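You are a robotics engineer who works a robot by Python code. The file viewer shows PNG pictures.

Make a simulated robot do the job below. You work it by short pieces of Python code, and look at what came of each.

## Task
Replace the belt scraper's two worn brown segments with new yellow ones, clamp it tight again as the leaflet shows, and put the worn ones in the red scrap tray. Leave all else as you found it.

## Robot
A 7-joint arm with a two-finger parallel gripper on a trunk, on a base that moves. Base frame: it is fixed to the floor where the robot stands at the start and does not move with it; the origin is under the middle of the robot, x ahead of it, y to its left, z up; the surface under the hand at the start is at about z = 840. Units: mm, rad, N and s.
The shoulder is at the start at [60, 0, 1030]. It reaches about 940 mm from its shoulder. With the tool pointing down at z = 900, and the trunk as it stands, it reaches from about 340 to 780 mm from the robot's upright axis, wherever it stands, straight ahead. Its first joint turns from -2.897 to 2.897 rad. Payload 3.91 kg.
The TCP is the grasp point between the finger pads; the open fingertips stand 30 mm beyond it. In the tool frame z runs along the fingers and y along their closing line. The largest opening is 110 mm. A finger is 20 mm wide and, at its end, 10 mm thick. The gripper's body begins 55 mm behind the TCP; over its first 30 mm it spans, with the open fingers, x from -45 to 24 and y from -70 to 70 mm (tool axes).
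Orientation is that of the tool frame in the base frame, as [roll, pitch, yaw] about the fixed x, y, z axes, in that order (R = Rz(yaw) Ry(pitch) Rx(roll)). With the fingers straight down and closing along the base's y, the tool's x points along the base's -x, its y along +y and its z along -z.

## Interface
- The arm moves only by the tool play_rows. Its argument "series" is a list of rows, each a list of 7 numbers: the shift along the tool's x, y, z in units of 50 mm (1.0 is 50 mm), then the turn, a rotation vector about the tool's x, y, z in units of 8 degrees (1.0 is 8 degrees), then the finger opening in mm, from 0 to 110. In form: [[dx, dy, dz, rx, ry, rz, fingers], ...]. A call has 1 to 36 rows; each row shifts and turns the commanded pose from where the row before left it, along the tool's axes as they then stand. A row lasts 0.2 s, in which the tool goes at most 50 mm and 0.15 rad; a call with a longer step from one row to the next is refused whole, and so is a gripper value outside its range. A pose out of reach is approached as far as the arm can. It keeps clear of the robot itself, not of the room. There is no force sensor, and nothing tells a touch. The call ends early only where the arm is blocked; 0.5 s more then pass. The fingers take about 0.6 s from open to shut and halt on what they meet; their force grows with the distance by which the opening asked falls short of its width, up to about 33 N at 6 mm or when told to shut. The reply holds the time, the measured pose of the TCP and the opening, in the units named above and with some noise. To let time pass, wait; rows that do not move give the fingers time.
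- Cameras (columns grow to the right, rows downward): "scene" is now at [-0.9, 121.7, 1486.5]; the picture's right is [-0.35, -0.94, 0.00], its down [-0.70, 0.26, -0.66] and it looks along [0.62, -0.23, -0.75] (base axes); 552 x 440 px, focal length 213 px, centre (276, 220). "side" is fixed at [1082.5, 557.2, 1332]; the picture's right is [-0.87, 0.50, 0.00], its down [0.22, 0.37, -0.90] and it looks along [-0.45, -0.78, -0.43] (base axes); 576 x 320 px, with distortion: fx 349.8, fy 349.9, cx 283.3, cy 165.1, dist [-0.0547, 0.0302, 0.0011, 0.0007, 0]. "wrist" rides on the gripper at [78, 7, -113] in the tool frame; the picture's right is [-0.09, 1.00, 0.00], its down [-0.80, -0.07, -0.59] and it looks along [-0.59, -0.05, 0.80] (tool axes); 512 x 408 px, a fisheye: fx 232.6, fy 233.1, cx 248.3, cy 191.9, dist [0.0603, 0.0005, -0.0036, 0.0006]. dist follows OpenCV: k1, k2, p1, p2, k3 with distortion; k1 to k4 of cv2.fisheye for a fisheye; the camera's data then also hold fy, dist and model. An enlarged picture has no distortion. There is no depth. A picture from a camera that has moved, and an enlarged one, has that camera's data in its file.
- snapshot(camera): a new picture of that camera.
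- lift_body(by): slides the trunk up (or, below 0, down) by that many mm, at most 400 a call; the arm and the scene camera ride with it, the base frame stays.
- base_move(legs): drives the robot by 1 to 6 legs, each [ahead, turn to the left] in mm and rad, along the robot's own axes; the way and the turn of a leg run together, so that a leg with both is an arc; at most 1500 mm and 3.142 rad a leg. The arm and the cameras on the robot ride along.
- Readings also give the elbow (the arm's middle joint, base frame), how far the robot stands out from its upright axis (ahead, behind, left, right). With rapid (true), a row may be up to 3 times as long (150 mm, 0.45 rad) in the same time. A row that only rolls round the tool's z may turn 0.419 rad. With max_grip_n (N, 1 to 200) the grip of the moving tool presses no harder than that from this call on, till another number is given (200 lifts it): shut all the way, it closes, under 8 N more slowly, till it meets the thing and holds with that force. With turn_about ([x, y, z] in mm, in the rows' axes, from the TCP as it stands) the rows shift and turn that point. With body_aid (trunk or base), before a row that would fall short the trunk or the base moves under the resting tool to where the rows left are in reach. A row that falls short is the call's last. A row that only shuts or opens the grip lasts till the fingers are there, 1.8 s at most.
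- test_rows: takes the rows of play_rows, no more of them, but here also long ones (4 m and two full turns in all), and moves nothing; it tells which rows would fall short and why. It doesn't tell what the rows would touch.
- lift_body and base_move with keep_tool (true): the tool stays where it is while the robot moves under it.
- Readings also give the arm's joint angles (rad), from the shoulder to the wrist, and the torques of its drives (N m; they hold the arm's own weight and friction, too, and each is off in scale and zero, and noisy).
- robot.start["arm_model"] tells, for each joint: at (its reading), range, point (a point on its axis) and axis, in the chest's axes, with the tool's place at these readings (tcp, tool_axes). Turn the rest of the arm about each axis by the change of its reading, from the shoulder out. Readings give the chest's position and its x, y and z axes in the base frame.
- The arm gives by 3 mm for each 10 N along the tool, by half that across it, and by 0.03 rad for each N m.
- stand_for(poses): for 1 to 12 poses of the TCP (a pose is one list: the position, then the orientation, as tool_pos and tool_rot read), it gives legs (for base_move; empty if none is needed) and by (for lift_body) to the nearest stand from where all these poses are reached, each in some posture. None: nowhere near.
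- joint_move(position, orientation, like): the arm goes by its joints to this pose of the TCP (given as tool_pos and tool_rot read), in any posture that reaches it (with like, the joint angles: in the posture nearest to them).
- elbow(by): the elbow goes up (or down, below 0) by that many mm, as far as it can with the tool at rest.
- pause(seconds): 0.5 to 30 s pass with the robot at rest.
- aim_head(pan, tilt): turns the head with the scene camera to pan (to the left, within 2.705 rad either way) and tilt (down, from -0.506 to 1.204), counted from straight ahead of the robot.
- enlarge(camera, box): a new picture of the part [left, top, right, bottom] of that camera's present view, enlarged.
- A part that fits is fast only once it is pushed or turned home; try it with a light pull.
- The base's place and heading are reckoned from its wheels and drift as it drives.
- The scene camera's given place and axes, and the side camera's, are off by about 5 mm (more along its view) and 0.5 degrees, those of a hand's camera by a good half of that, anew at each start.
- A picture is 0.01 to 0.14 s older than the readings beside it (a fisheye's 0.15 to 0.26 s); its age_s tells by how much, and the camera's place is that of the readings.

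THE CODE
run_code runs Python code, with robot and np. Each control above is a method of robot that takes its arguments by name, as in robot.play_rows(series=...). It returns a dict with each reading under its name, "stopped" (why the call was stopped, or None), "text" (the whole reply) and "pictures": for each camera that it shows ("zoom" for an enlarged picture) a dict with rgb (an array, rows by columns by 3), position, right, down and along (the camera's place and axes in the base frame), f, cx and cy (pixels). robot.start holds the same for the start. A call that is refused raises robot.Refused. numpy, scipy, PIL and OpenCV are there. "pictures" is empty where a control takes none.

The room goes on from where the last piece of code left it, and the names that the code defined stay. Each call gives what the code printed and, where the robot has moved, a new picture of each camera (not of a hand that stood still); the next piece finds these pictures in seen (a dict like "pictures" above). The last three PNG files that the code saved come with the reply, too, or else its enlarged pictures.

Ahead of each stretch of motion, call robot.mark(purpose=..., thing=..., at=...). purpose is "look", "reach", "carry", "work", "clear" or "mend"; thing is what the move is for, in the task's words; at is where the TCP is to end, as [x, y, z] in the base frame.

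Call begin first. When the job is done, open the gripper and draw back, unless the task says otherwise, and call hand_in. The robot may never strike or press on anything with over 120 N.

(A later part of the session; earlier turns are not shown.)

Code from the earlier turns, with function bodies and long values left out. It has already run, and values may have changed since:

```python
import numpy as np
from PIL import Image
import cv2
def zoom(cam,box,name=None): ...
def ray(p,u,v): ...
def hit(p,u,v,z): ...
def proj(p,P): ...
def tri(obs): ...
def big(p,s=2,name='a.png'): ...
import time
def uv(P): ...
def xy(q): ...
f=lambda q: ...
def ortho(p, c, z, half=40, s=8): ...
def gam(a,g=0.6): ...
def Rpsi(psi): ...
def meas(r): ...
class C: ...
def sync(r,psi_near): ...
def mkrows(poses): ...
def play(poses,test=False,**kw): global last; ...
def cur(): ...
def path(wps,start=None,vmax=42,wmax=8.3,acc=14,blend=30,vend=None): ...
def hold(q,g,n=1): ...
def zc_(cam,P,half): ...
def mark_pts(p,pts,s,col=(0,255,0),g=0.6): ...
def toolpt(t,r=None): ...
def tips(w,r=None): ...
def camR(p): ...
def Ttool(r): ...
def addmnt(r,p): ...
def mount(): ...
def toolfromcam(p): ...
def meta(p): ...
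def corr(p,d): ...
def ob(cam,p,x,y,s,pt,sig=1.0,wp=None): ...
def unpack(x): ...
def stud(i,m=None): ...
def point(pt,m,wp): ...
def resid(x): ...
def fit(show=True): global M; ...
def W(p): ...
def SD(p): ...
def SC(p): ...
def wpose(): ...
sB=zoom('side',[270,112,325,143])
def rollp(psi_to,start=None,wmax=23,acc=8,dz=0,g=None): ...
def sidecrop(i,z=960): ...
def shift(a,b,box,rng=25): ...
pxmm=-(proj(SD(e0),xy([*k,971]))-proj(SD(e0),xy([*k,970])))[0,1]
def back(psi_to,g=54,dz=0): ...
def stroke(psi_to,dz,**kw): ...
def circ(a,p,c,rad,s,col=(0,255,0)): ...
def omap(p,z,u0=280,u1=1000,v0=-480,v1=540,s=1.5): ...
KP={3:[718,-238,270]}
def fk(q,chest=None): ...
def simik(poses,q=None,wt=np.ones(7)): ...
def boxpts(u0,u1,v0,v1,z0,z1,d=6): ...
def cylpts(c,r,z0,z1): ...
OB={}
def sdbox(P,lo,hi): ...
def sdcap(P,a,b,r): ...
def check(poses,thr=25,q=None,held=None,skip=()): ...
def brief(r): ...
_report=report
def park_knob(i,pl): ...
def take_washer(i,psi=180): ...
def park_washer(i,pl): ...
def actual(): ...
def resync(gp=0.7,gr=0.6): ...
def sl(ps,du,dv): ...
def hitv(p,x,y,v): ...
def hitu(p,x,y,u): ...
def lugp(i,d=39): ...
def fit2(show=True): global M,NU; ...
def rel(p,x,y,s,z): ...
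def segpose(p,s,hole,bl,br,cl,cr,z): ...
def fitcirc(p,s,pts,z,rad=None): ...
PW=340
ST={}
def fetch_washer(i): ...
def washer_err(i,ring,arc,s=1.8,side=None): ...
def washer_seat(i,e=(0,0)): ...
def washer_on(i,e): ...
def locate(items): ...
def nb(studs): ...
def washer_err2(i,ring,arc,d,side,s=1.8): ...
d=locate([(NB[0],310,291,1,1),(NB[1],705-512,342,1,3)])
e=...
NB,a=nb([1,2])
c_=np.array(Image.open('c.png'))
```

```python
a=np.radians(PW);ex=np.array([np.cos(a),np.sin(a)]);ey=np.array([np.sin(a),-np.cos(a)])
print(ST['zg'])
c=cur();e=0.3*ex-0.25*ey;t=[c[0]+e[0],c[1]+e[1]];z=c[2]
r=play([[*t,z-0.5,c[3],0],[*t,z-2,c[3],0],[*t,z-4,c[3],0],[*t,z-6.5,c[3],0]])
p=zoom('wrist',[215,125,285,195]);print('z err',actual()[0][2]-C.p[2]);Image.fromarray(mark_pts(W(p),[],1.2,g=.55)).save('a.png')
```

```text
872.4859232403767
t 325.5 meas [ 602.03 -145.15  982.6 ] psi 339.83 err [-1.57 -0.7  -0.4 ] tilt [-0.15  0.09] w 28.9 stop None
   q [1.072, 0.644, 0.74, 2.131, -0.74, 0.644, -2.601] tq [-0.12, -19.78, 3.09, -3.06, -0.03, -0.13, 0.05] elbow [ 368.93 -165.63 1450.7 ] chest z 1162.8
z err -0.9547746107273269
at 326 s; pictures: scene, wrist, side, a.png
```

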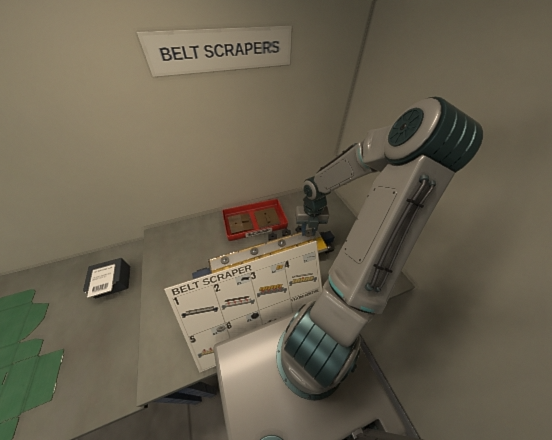

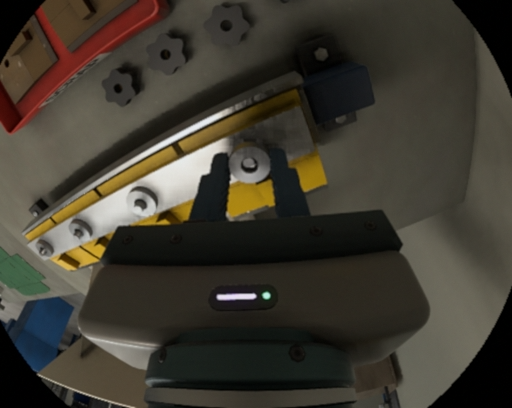

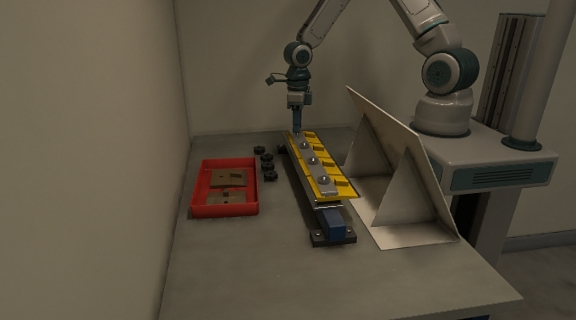

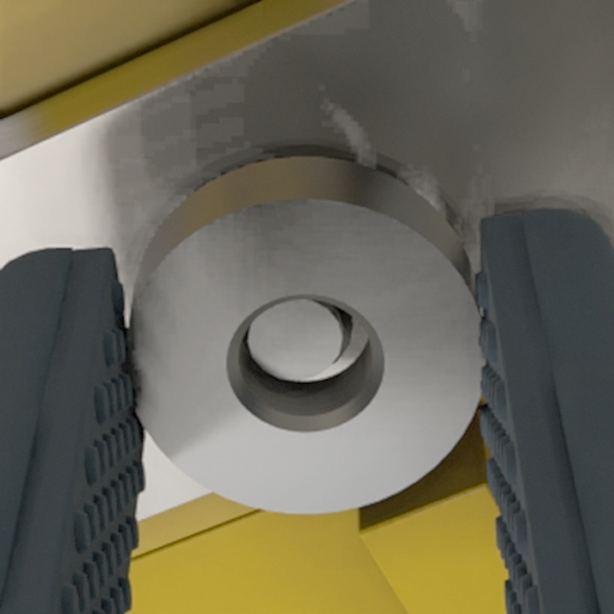

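```python
c=cur();e=0.4*ex-0.8*ey
r=play(path([[c[0]+e[0],c[1]+e[1],980,c[3],0],[c[0]+e[0],c[1]+e[1],972.3,c[3],0]],vmax=4,acc=4,vend=2,blend=1))
robot.mark(purpose='clear',thing='washer 4',at=list(xy([c[0],c[1],972])))
r=play(hold(cur(),42));p=zoom('wrist',[205,115,295,205]);cw=mark_pts(W(p),[],1,g=.55);OB['wash_on3']=cylpts(stud(3),15,939,947)
KP[3]=[718.4,-237.6,270]
def fetch_knob(i,psi_pick,psi_on,zup=1012):
    resync(0.7,0.6);c=cur();w=KP[i];OB.pop('knob%d'%i,None)
    robot.mark(purpose='reach',thing='clamp knob %d'%(i+1),at=list(xy([w[0],w[1],875])))
    ps=path([[c[0],c[1],zup,c[3],c[4]],[w[0],w[1],zup-5,c[3]+(psi_pick-c[3])*.93,52],[w[0],w[1],875.3,psi_pick,52]],blend=[20,50],acc=12,vend=3)
    check(ps,thr=25);r=play(ps+hold(ps[-1],0));assert 37<r['gripper_width']<40.5
    ST['zg']=actual()[0][2];ST['w0']=zoom('wrist',[205,125,295,215])
    resync(0.5,0.5);c=cur();k=stud(i)
    robot.mark(purpose='carry',thing='clamp knob %d onto stud %d'%(i+1,i+1),at=list(xy([*k,988])))
    zh=ST['zg']-840+955+4
    ps=path([[c[0],c[1],1018,c[3]+(psi_on-c[3])*.15,0],[*k,1018,psi_on,0],[*k,zh,psi_on,0]],blend=[50,16],acc=12,vend=2.5)
    check(ps,thr=25,held=([-22,-20,13],[22,20,35],38));r=play(ps);wpose()
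    ST['w']=zoom('wrist',[205,115,295,205]);ST['s']=zc_('side',[*k,962],22)
    Image.fromarray(mark_pts(W(ST['w']),[[*k,955]],1.8,g=.5)).save('a.png');Image.fromarray(mark_pts(SD(ST['s']),[[*k,z] for z in (947,955)],1.5)).save('b.png')
fetch_knob(3,330,345)
NB,a=nb([1,2]);Image.fromarray(np.hstack([a,cw])).save('c.png')
check(rollp(-30,start=cur()),thr=25)
```

```text
t 326.6 meas [ 603.85 -143.72  971.9 ] psi 339.89 err [-0.4   0.11 -0.4 ] tilt [-0.04  0.05] w 28.9 stop None
   q [1.049, 0.663, 0.716, 2.133, -0.764, 0.623, -2.578] tq [-0.74, -18.43, 2.89, -3.04, 0.05, -0.04, 0.1] elbow [ 374.08 -163.7  1448.9 ] chest z 1162.8
t 327.4 meas [ 603.59 -142.75  969.8 ] psi 339.89 err [-0.66  1.09 -2.5 ] tilt [-0.15  0.09] w 42.0 stop None
   q [1.047, 0.665, 0.714, 2.133, -0.768, 0.621, -2.576] tq [0.36, -20.68, 3.44, -3.06, 0.12, 0.06, 0.04] elbow [ 379.38 -165.88 1445.3 ] chest z 1162.7
   resync dp [-1.    0.64 -2.01] drot [ 0.06  0.06 -0.08]
rows 11 close: fing-wash_on3 5@0, fing-bar 8@0, fing-lug3 14@0, fing-stud3 14@0, fing-scraper 18@0, fing-knob2 20@10
  q end [ 0.91  1.07  0.58  1.57 -0.78  0.75 -2.59] limit margin [1.76 0.99 1.77 0.43 2.08 1.1  0.33] elbow end [ 459.21 -218.59 1317.85]
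t 331.2 meas [ 719.53 -236.9   876.1 ] psi 329.98 err [1.13 0.7  0.8 ] tilt [ 0.05 -0.26] w 38.4 stop None
   q [0.909, 1.072, 0.592, 1.569, -0.805, 0.754, -2.573] tq [-0.02, -27.94, 3.96, -3.2, 0.06, -0.09, 0.04] elbow [ 457.84 -219.49 1322.3 ] chest z 1164.9
   resync dp [0.89 0.69 1.45] drot [-0.32  0.    0.02]
rows 11 close: held-stud3 6@10, held-wash_on3 14@10, fing-stud3 17@10, held-lug3 19@10, fing-wash_on3 19@10, held-knob2 20@0, held-bar 22@10, fing-knob2 24@0
  q end [ 1.12  0.64  0.8   2.13 -0.75  0.68 -2.68] limit margin [1.71 0.99 1.73 0.44 2.07 1.07 0.28] elbow end [ 360.28 -166.56 1454.61]
t 333.7 meas [ 602.73 -144.46  995.5 ] psi 344.87 err [-0.5   0.13 -0.26] tilt [0.22 0.15] w 38.4 stop None
   q [1.115, 0.63, 0.796, 2.131, -0.735, 0.674, -2.693] tq [-0.03, -19.23, 3.41, -3.69, -0.03, -0.09, 0.03] elbow [ 360.67 -162.95 1458.2 ] chest z 1164.9
   campose [ 603.09 -144.38  995.52] psi 344.93 err [-0.14  0.21 -0.24] tilt [0.25 0.17] cam [ 675.7 -171.4 1109.1]
rows 19 close: fing-stud3 11@0, fing-wash_on3 19@0
  q end [-0.21  0.65 -0.83  2.13  0.77  0.7   2.51] limit margin [1.77 1.41 1.73 0.44 2.09 1.31 0.42] elbow end [ 479.42   69.15 1451.64]
at 334 s; pictures: scene, wrist, side, a.png, b.png, c.png
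```

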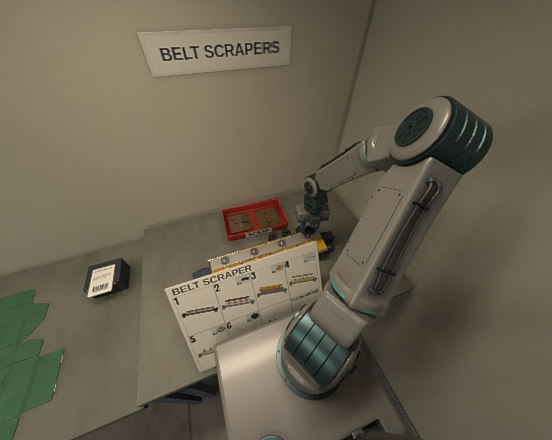

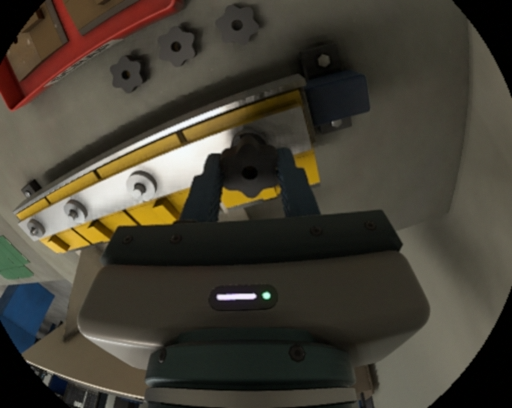

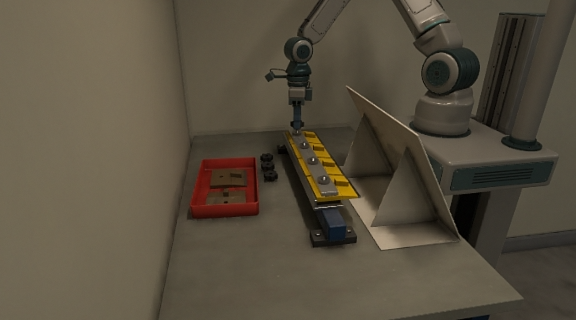

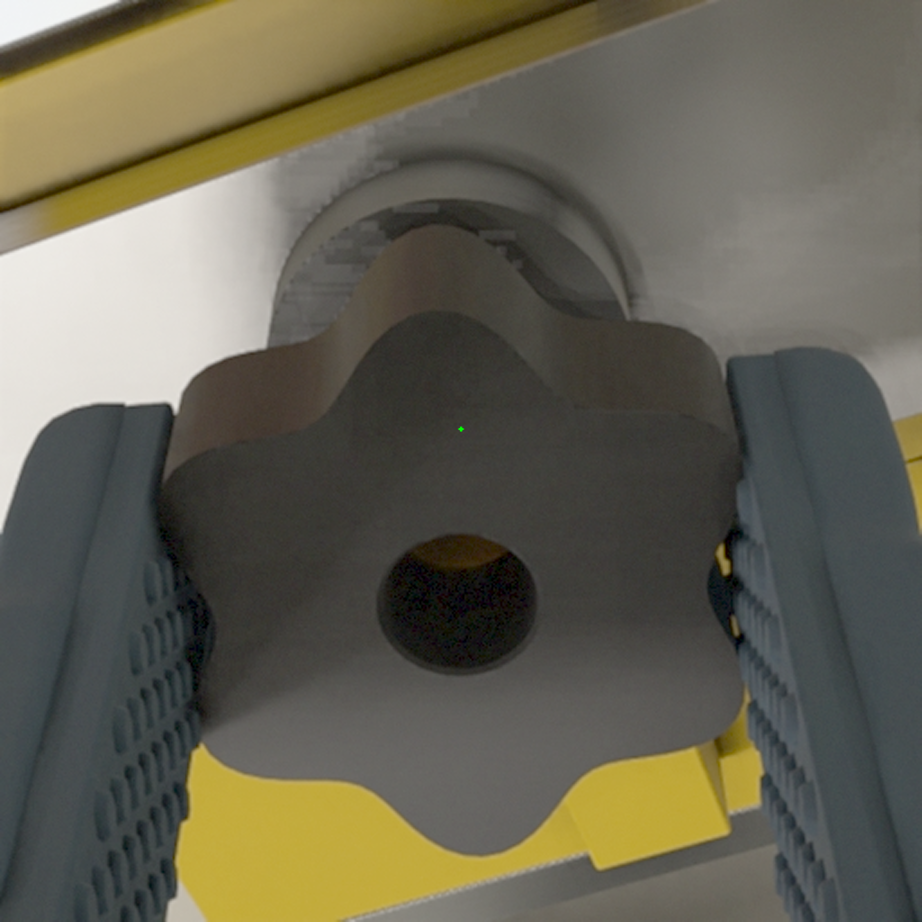

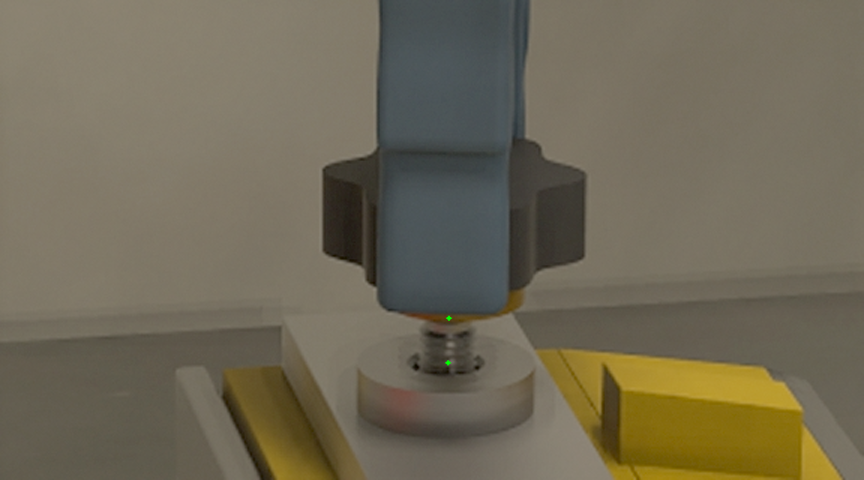

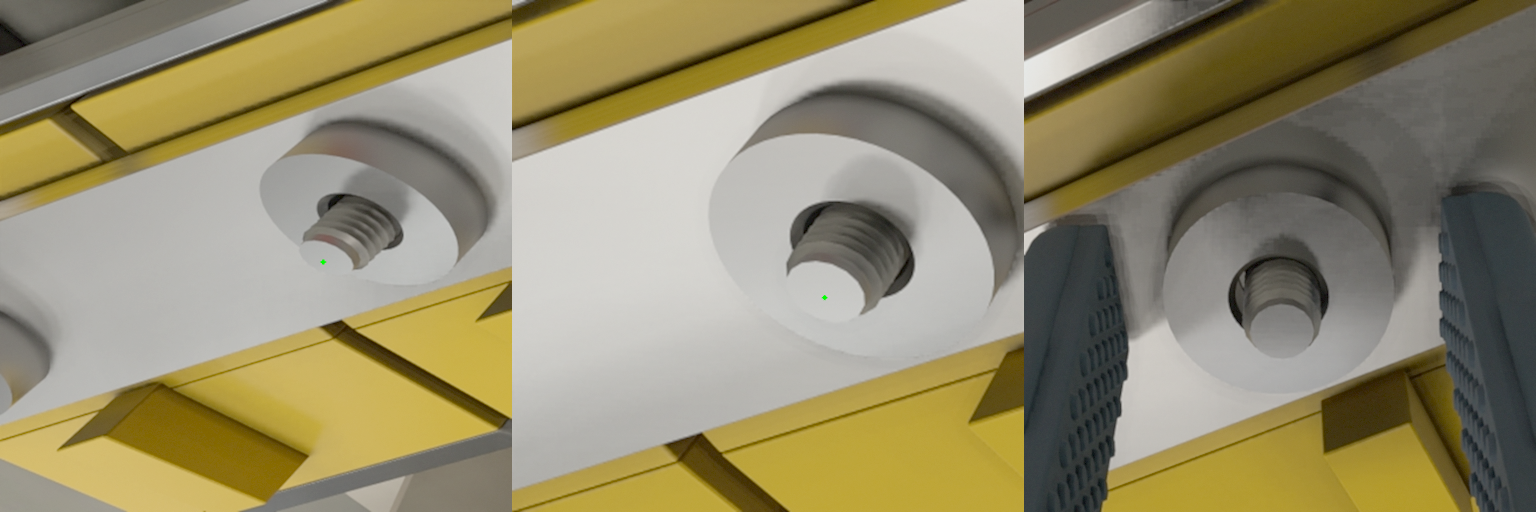

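```python
def knob_err(i,ring,warc,side,s=1.8,dzp=1.5):
    p=ST['w'];tz=uv(toolfromcam(p)[0])[2];za=actual()[0][2]
    hole=fitcirc(p,s,ring,tz-(ST['zg']-862));wa=fitcirc(p,s,warc,947+(tz-za)-dzp,15)
    a=np.radians(C.psi);ex=np.array([np.cos(a),np.sin(a)]);ey=np.array([np.sin(a),-np.cos(a)]);e=wa[:2]-hole[:2]
    q=SD(ST['s']);(xl,xr,y),(sl,sr,ys)=side
    du=hitv(q,(sl+sr)/3,ys/1.5,stud(i)[1])[0]-hitv(q,(xl+xr)/3,y/1.5,stud(i)[1])[0]
    los=(stud(i)-uv(q['position'])[:2]);los/=np.linalg.norm(los);n=np.array([-los[1],los[0]]);n*=np.sign(n[0])
    print('knob',hole,'washer',wa,'e',e,'tool',e@ex,e@ey,'along side normal: wrist',e@n,'side',du*n[0],'reading',(stud(i)-actual()[0][:2]-hole[:2]))
    return e,n,du*n[0],ex,ey
e,n,sn_,ex,ey=knob_err(3,[(377,604),(538,604),(458,534),(458,675)],[(276,322),(290,285),(350,222),(447,199),(560,232),(615,290)],((323,586,215),(419,474,345)))
d=locate([(NB[0],327,256,1,1),(NB[1],826-512,292,1,2)]);print('pnp stud rel',stud(3)-(uv(toolfromcam(ST['w'])[0])+d)[:2])
```

```text
knob [0.02 0.04 5.64] washer [0.36 0.55 5.  ] e [0.34 0.51] tool 0.19441048201523572 -0.5781002574647823 along side normal: wrist 0.22495400114831451 side 0.9156089164746561 reading [ 0.31 -0.21]
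shift [ 0.12 -0.67  1.52] res [ 0.05  0.04  0.07 -0.05 -0.06 -0.05]
pnp stud rel [0.04 0.46]
at 334 s; pictures: none, as the robot has not moved
```

```python
i=3;c=cur();ez=actual()[0][2]-c[2];t=[c[0]+0.65,c[1]+0.4];zt=ST['zg']-840+951.7-ez
r=play([[*t,c[2]-1,c[3],0],[*t,c[2]-3,c[3],0],[*t,c[2]-5.5,c[3],0],[*t,zt,c[3],0]]);wpose()
g0=zoom('side',[270,112,325,143]);gw0=zoom('wrist',[205,115,295,205])
robot.mark(purpose='work',thing='screw clamp knob 4 down',at=list(xy([*stud(3),982])))
r=play(rollp(-15,wmax=20,acc=6,dz=-1.5));wpose()
g1=zoom('side',[270,112,325,143]);gw1=zoom('wrist',[205,115,295,205])
d=shift(g0,g1,(205,100,245,145));print('sank',d[1]/pxmm,d)
Image.fromarray(np.hstack([mark_pts(SD(e_),[],2)[:,200:900] for e_ in (g0,g1)])).save('a.png')
Image.fromarray(np.hstack([mark_pts(W(e_),[],1.2) for e_ in (gw0,gw1)])).save('b.png')
```

```text
t 334.7 meas [ 604.3  -144.94  991.  ] psi 344.93 err [ 0.42 -0.76  2.29] tilt [ 0.49 -0.17] w 38.4 stop None
   q [1.101, 0.639, 0.782, 2.133, -0.75, 0.661, -2.679] tq [0.19, -17.53, 2.02, -3.01, -0.22, 0.04, 0.02] elbow [ 363.14 -166.72 1453.5 ] chest z 1164.9
   campose [ 604.83 -144.47  991.39] psi 345.07 err [ 0.95 -0.28  2.68] tilt [ 0.35 -0.04] cam [ 677.33 -170.9  1105.2 ]
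t 339.3 meas [ 602.83 -145.28  989.5 ] psi -14.95 err [-1.06 -1.09  2.29] tilt [ 0.17 -0.01] w 38.4 stop None
   q [-0.171, 0.642, -0.78, 2.131, 0.756, 0.667, 2.267] tq [0.75, -17.68, -4.76, -3.5, -0.01, -0.31, 0.05] elbow [ 476.43   61.86 1453.7 ] chest z 1164.4
   campose [ 603.02 -145.14  990.27] psi -15.03 err [-0.86 -0.96  3.06] tilt [0.24 0.09] cam [ 675.69 -171.94 1103.9 ]
sank 1.5354560722971913 [-0.02  4.7   0.99]
at 339 s; pictures: scene, wrist, side, a.png, b.png
```

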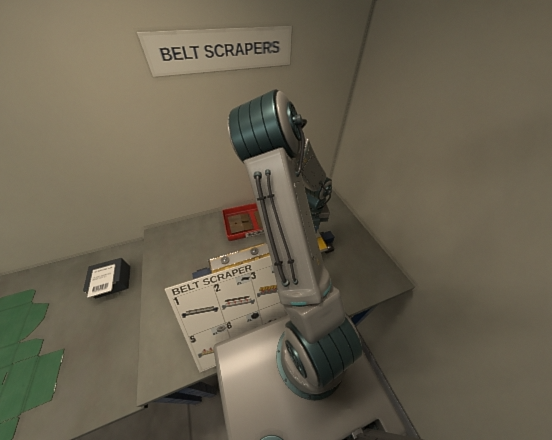

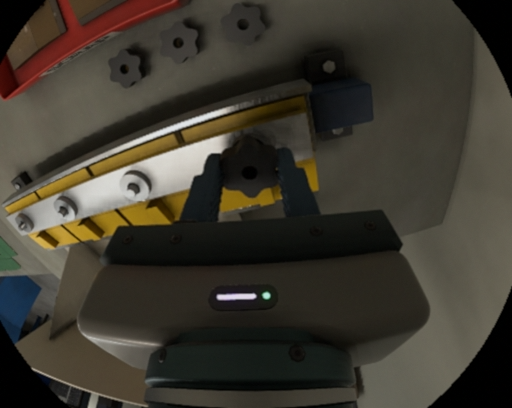

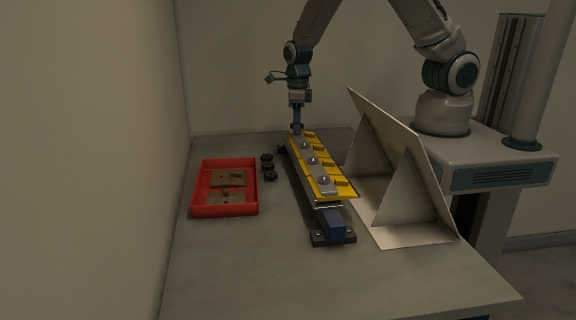

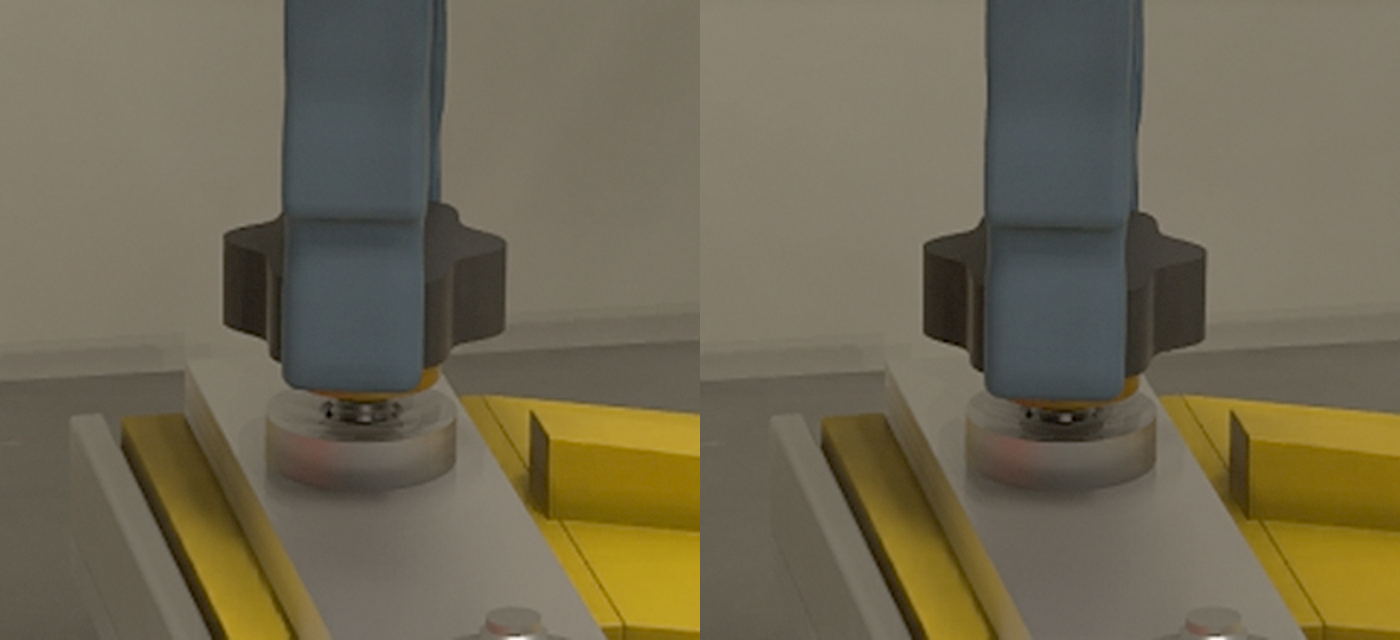

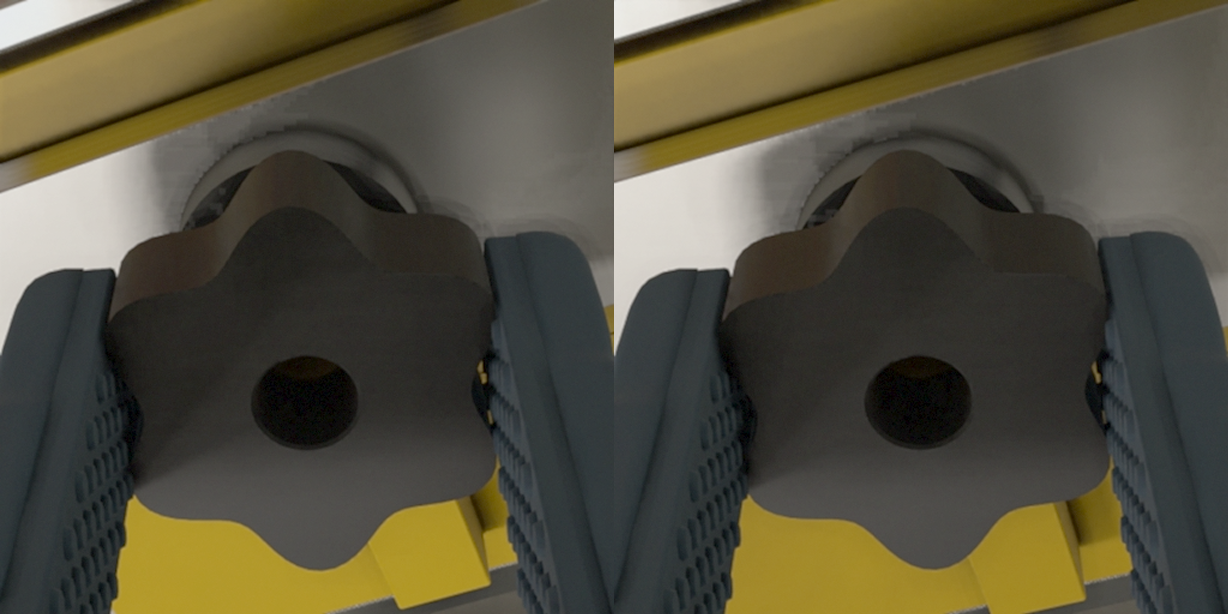

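```python
def brief(r):
    p,psi,R=meas(r);psi+=360*round((C.psi-psi)/360);print('t %.1f'%r['time'],'psi cmd %.1f lag %.2f'%(C.psi,psi-C.psi),'err',p-C.p,'w',r['gripper_width'],'q7',r['joint angles'][6],'tq',r['joint torques'],r['stopped'])
report=brief
b=back(345);r=play(b[:1]+sl(b[1:],-0.4,-0.4));r=play(stroke(-15,-1.5))
g2=zoom('side',[270,112,325,143]);print('sank',shift(g1,g2,(205,105,245,150))[1]/pxmm)
r=play(back(345));r=play(stroke(-15,-1.5))
g3=zoom('side',[270,112,325,143]);print('sank',shift(g2,g3,(205,110,245,155))[1]/pxmm)
r=play(back(345));r=play(stroke(45,-1.25))
g4=zoom('side',[270,112,325,143])
Image.fromarray(np.hstack([mark_pts(SD(e_),[],2)[:,200:900] for e_ in (g4,sB)])).save('a.png')
```

```text
t 343.5 psi cmd 345.0 lag 0.45 err [0.29 0.19 0.09] w 54.2 q7 -2.683 tq [-0.29, -18.65, 3.1, -3.6, 0.15, 0.02, 0.09] None
t 347.7 psi cmd -15.0 lag 0.16 err [1.8  0.44 0.19] w 38.4 q7 2.257 tq [0.46, -19.2, -5.18, -4.07, 0.09, -0.39, 0.06] None
sank 1.483114238909914
t 352.0 psi cmd 345.0 lag 0.68 err [-0.7  -1.14  1.09] w 54.3 q7 -2.676 tq [0.01, -19.01, 3.19, -3.32, 0.15, -0.04, 0.07] None
t 356.3 psi cmd -15.0 lag -0.01 err [ 0.35 -0.53 -0.41] w 38.2 q7 2.248 tq [0.71, -21.19, -5.61, -3.74, 0.04, -0.38, 0.16] None
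sank 1.452046291565069
t 360.6 psi cmd 345.0 lag 0.39 err [ 0.83 -0.67 -0.11] w 54.5 q7 -2.672 tq [0.11, -19.06, 3.1, -3.4, 0.16, -0.05, 0.08] None
t 364.5 psi cmd 45.0 lag 0.03 err [-0.7   0.57  0.74] w 38.4 q7 1.4 tq [0.73, -19.67, -3.82, -3.49, 0.0, -0.3, 0.08] None
at 364 s; pictures: scene, wrist, side, a.png
```

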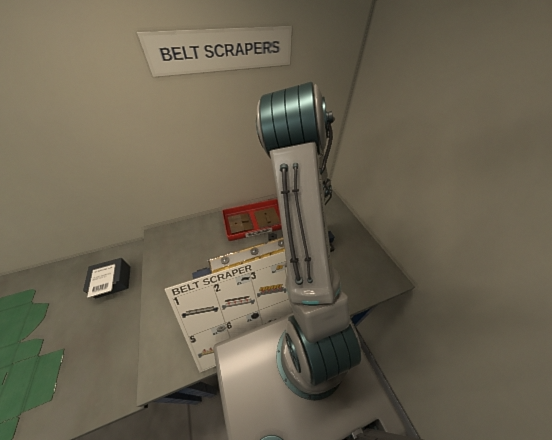

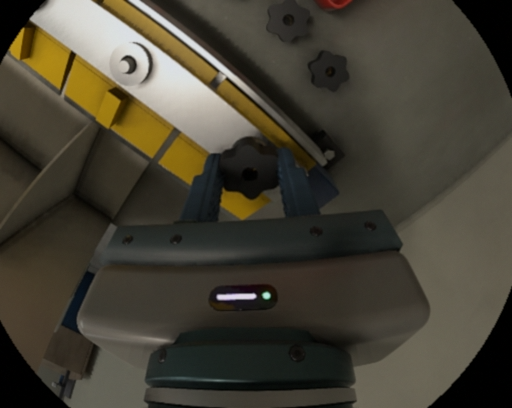

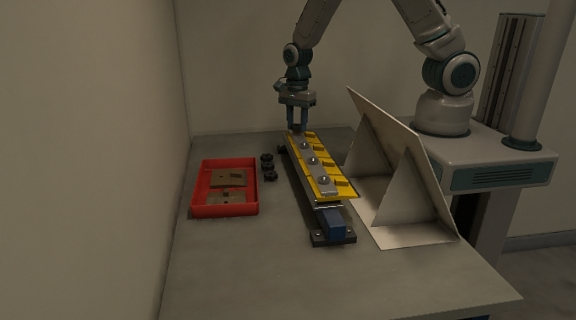

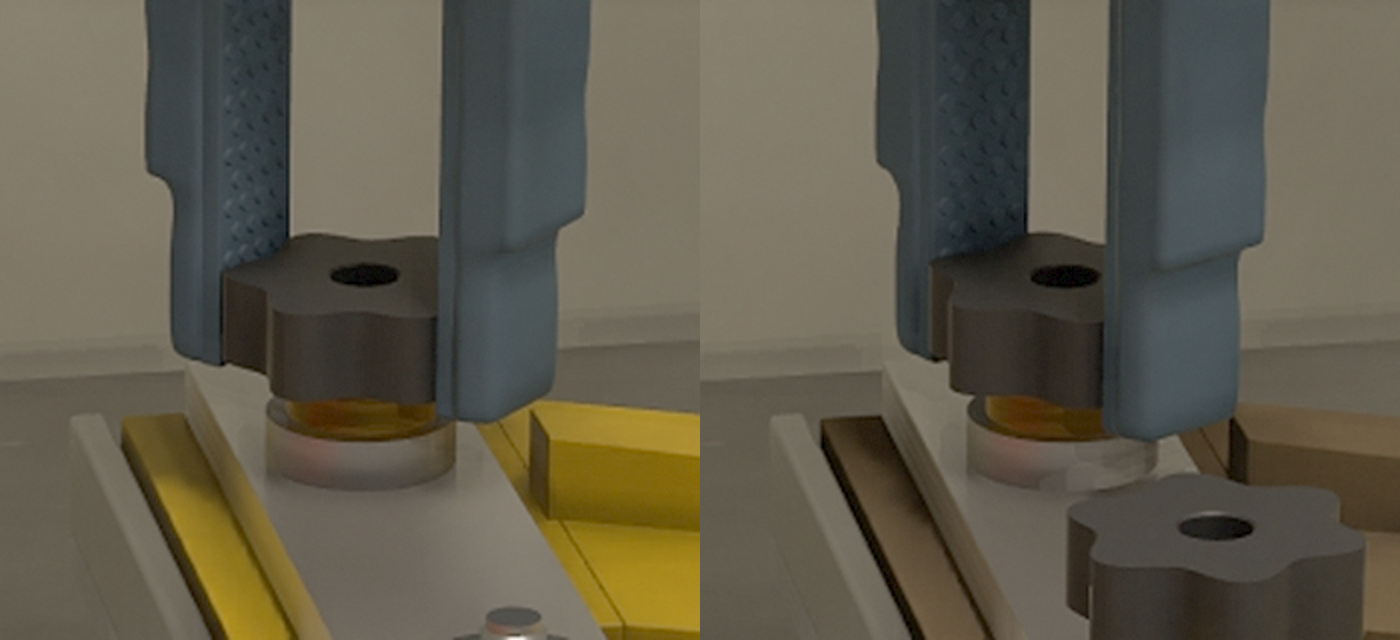

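```python
def holepos(p,box):
    x0,y0,x1,y1=box;g=cv2.cvtColor(p['rgb'],cv2.COLOR_RGB2GRAY).astype(float)[y0:y1,x0:x1]
    bg=np.percentile(g,75);w=np.clip((bg*0.75-g)/(bg*0.35),0,1);yy,xx=np.mgrid[y0:y1,x0:x1];return (w*xx).sum()/w.sum(),(w*yy).sum()/w.sum()
r=play(rollp(-5,wmax=12,acc=6,dz=-0.2))
for n in range(6):
    if r['joint torques'][6]>0.7 or r['gripper_width']>39.6: break
    c=cur();r=play([[c[0],c[1],c[2],c[3]-3.5,0],[c[0],c[1],c[2],c[3]-7,0]])
gw=zoom('wrist',[205,115,295,205]);g5=zoom('side',[270,112,325,143])
Image.fromarray(np.hstack([mark_pts(SD(g5),[],2)[:,200:900],mark_pts(W(gw),[],1.25)])).save('a.png')
```

```text
t 366.0 psi cmd -5.0 lag 0.13 err [-0.38  0.27  1.14] w 38.4 q7 2.105 tq [0.86, -19.01, -4.79, -3.66, 0.16, -0.3, 0.22] None
t 366.7 psi cmd -12.0 lag 0.03 err [-0.47  0.23  1.14] w 38.4 q7 2.206 tq [0.66, -19.05, -5.61, -3.51, 0.11, -0.45, 0.26] None
t 367.4 psi cmd -19.0 lag 0.38 err [-0.43  0.14  1.04] w 38.4 q7 2.302 tq [-0.12, -19.14, -4.27, -3.29, 0.3, -0.1, 0.22] None
t 368.0 psi cmd -26.0 lag 0.62 err [-0.53  0.1   1.04] w 38.4 q7 2.4 tq [0.53, -18.64, -5.32, -3.02, 0.16, -0.25, 0.27] None
t 368.8 psi cmd -33.0 lag 0.51 err [-0.49  0.01  1.04] w 38.4 q7 2.503 tq [0.81, -18.46, -5.73, -2.84, 0.12, -0.4, 0.3] None
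t 369.5 psi cmd -40.0 lag 0.58 err [-0.59 -0.03  1.04] w 38.4 q7 2.604 tq [1.11, -18.79, -5.99, -3.11, 0.15, -0.3, 0.36] None
t 370.1 psi cmd -47.0 lag 0.59 err [-0.59 -0.03  0.94] w 38.4 q7 2.707 tq [-0.1, -18.91, -5.19, -3.12, 0.39, -0.04, 0.35] None
at 370 s; pictures: scene, wrist, side, a.png
```

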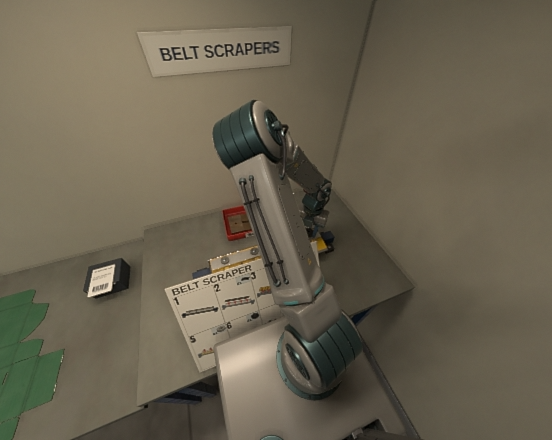

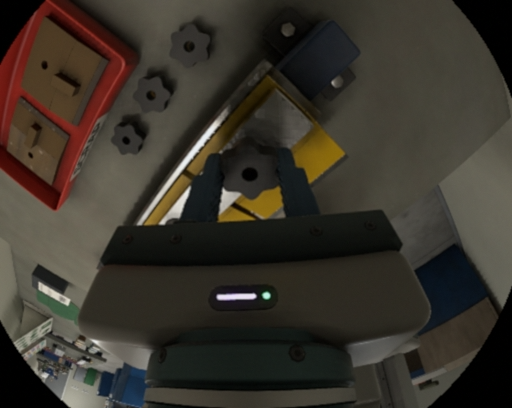

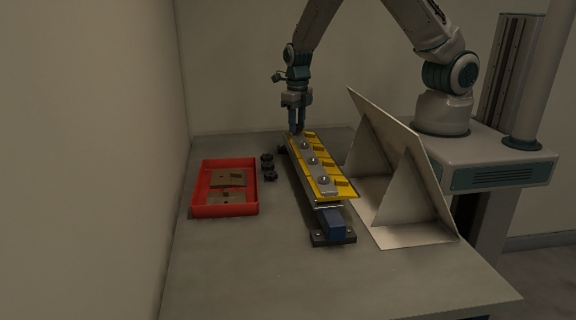

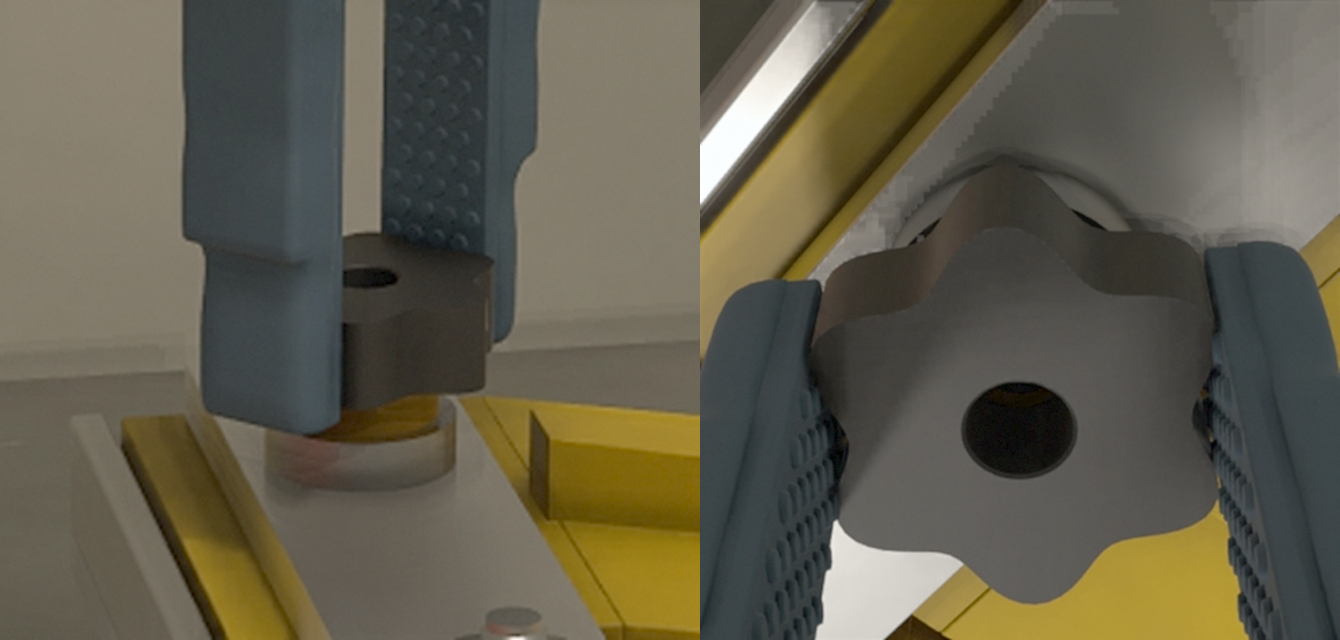

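```python
r=play(back(313));g6=zoom('side',[270,112,325,143])
r=play(stroke(298,0))
TL=[]
for n in range(8):
    TL.append((C.psi,r['joint torques'][6]))
    if r['joint torques'][6]>0.75 or r['gripper_width']>39.3: break
    c=cur();r=play([[c[0],c[1],c[2],c[3]-6,0],[c[0],c[1],c[2],c[3]-12,0]])
gw=zoom('wrist',[205,115,295,205]);g7=zoom('side',[270,112,325,143])
Image.fromarray(np.hstack([mark_pts(SD(g6),[],2)[:,200:900],mark_pts(SD(g7),[],2)[:,200:900],mark_pts(W(gw),[],1.25)])).save('a.png')
```

```text
t 374.3 psi cmd 313.0 lag -0.04 err [ 0.27 -0.88  0.54] w 54.1 q7 -2.211 tq [0.05, -19.37, 2.8, -2.94, -0.04, 0.03, 0.03] None
t 375.6 psi cmd 298.0 lag 0.58 err [ 0.35 -0.53  0.24] w 38.2 q7 -2.011 tq [-0.33, -20.11, 1.62, -3.39, 0.49, -0.03, 0.41] None
t 376.4 psi cmd 286.0 lag 0.55 err [ 0.35 -0.53  0.24] w 38.2 q7 -1.847 tq [-0.18, -19.64, 1.63, -3.59, 0.61, -0.05, 0.41] None
t 377.1 psi cmd 274.0 lag 0.74 err [ 0.26 -0.57  0.14] w 38.2 q7 -1.684 tq [0.09, -20.45, 1.3, -3.28, 0.57, -0.18, 0.46] None
t 377.8 psi cmd 262.0 lag 0.94 err [ 0.26 -0.57  0.14] w 38.2 q7 -1.525 tq [-0.01, -20.1, 0.88, -3.81, 0.62, -0.02, 0.55] None
t 378.5 psi cmd 250.0 lag 0.85 err [ 0.13 -0.51  0.14] w 38.2 q7 -1.365 tq [-0.18, -20.13, 0.93, -3.9, 0.74, 0.01, 0.57] None
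t 379.2 psi cmd 238.0 lag 0.93 err [ 0.03 -0.54  0.04] w 38.2 q7 -1.203 tq [0.5, -19.56, 0.67, -2.94, 0.73, -0.35, 0.61] None
t 380.0 psi cmd 226.0 lag 2.05 err [-0.    0.41 -0.86] w 39.7 q7 -1.058 tq [0.4, -19.6, -0.49, -4.01, 1.07, -0.03, 1.25] None
at 380 s; pictures: scene, wrist, side
```

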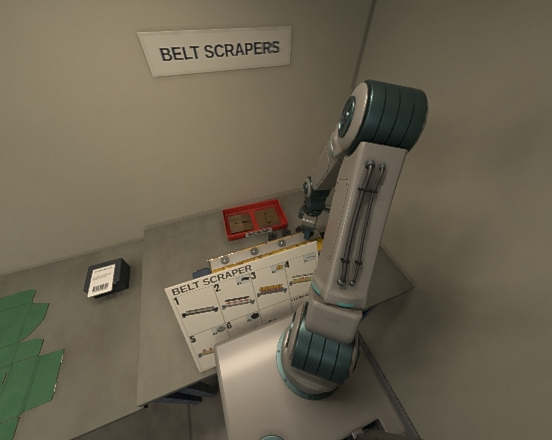

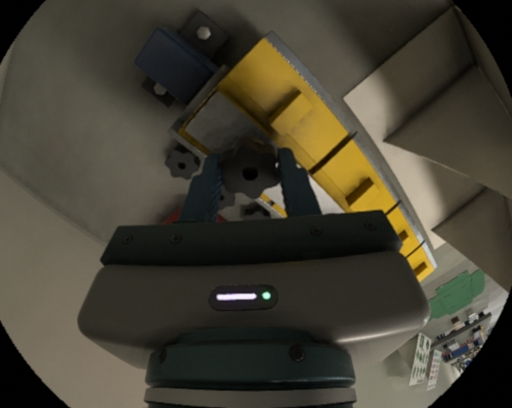

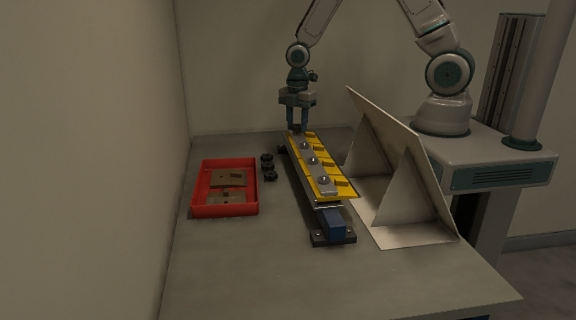

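```python
import os
print(os.getcwd(),len(os.listdir('.')),os.path.getmtime('a.png')-time.time())
Image.fromarray(np.hstack([mark_pts(SD(g6),[],2)[:,200:900],mark_pts(SD(g7),[],2)[:,200:900],mark_pts(W(gw),[],1.25)])).save('tight4.png')
```

```text
/workdir/runs/start0 12 -19.87758445739746
at 380 s; pictures: none, as the robot has not moved
```

View /workdir/runs/start0/tight4.png

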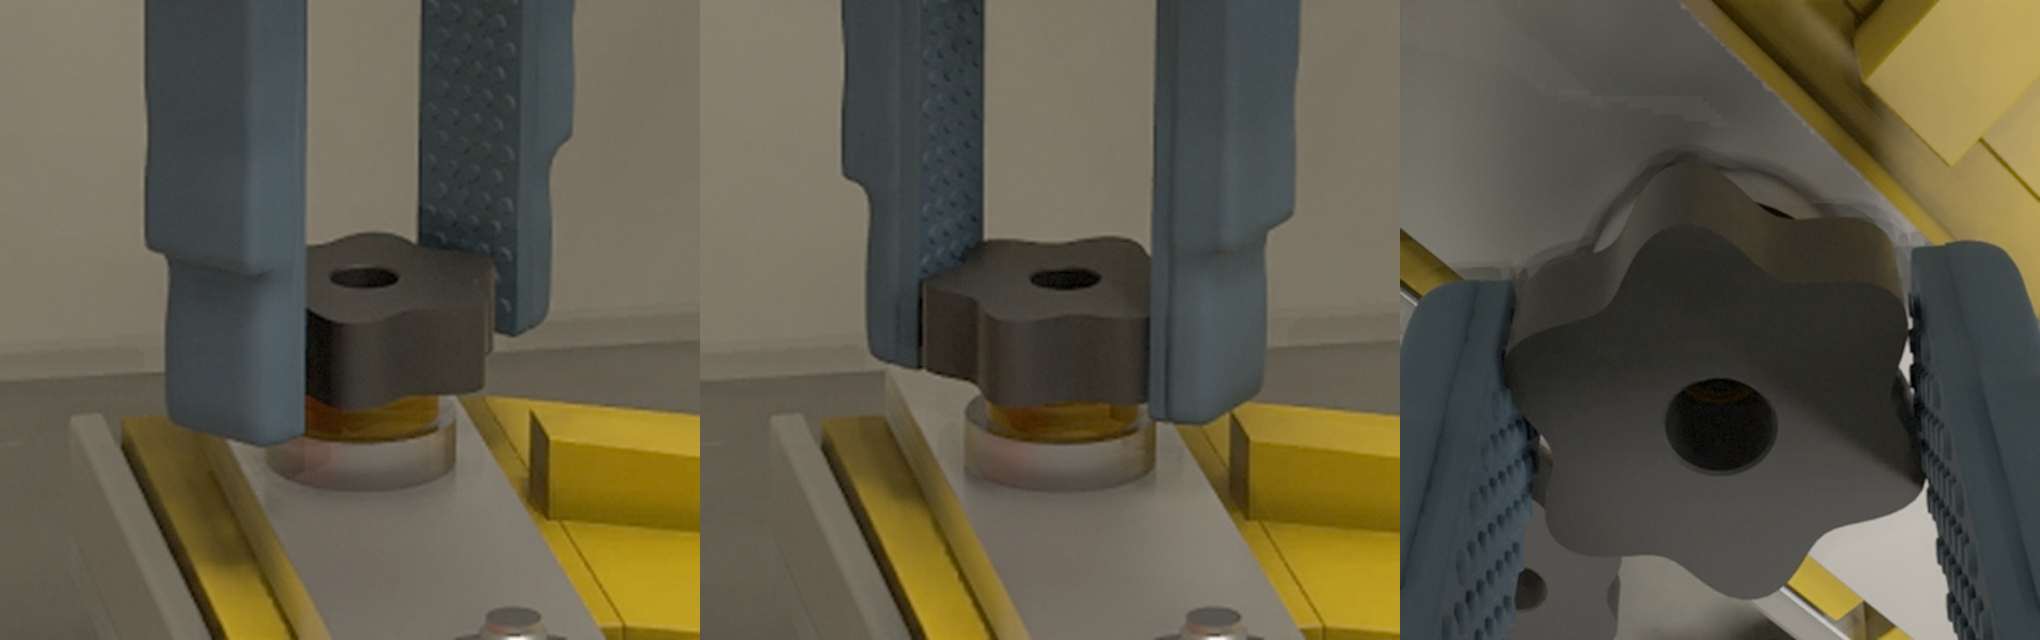

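```python
def letgo(i):
    robot.mark(purpose='clear',thing='clamp knob %d'%(i+1),at=list(xy([*stud(i),1020])))
    r=play(hold(cur(),54));OB['knob_on%d'%i]=cylpts(stud(i),22,955,969)
letgo(3);report=_report
fetch_knob(2,360,360,zup=1020)
NB,a=nb([1,0]);Image.fromarray(a).save('c.png')
check(rollp(0,start=cur()),thr=25)
```

```text
t 380.5 psi cmd 226.0 lag 0.04 err [-0.02  0.18 -0.86] w 53.4 q7 -1.031 tq [-0.26, -20.56, 0.92, -3.27, 0.17, -0.01, 0.05] None
   resync dp [-0.07  0.43 -0.51] drot [-0.04  0.06  0.05]
rows 23 close: fing-knob_on3 5@0, fing-knob1 9@22, hand-scraper 15@22, fing-wash_on3 16@0, fing-lug3 17@0, fing-bar 19@0, fing-stud3 22@0
  q end [ 0.87  1.02  0.63  1.76 -0.92  0.69 -2.87] limit margin [1.9  1.04 1.8  0.43 1.95 1.14 0.14] elbow end [ 463.07 -203.6  1336.28]
t 386.5 meas [ 703.17 -168.06  876.3 ] psi 359.94 err [ 1.17 -1.06  1.  ] tilt [0.29 0.02] w 38.3 stop None
   q [0.881, 1.023, 0.639, 1.756, -0.925, 0.689, -2.859] tq [-0.43, -26.52, 4.34, -2.78, 0.01, -0.08, 0.05] elbow [ 463.   -204.75 1335.9 ] chest z 1163.6
   resync dp [ 1.05 -0.41  1.67] drot [-0.12 -0.33 -0.06]
rows 12 close: held-stud2 6@11, held-wash_on2 14@11, fing-knob1 16@0, hand-scraper 17@0, fing-stud2 18@11, fing-wash_on2 19@11, held-lug2 20@11, held-knob_on3 21@6, held-bar 22@11
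  q end [ 0.91  0.58  0.84  2.25 -0.77  0.63 -2.64] limit margin [1.85 1.05 1.67 0.32 1.95 1.13 0.04] elbow end [ 390.89 -120.83 1467.67]
t 389.3 meas [602.98 -34.39 997.7 ] psi 360.06 err [-0.82 -0.25  1.72] tilt [-0.06  0.09] w 38.3 stop None
   q [0.962, 0.607, 0.906, 2.246, -0.815, 0.663, -2.599] tq [0.29, -17.49, 3.28, -2.93, 0.04, -0.09, 0.04] elbow [ 386.71 -134.1  1464.6 ] chest z 1163.1
   campose [602.76 -33.48 998.35] psi 359.98 err [-1.04  0.67  2.37] tilt [-0.11  0.1 ] cam [ 680.5   -40.41 1111.6 ]
rows 18 close: fing-stud2 11@0, fing-wash_on2 19@0, cam-leaflet 24@7
  q end [-0.37  0.51 -0.67  2.24  0.61  0.57  2.38] limit margin [1.93 1.47 1.69 0.32 2.07 1.36 0.52] elbow end [ 434.38   98.76 1479.54]
at 389 s; pictures: scene, wrist, side, a.png, b.png, c.png
```

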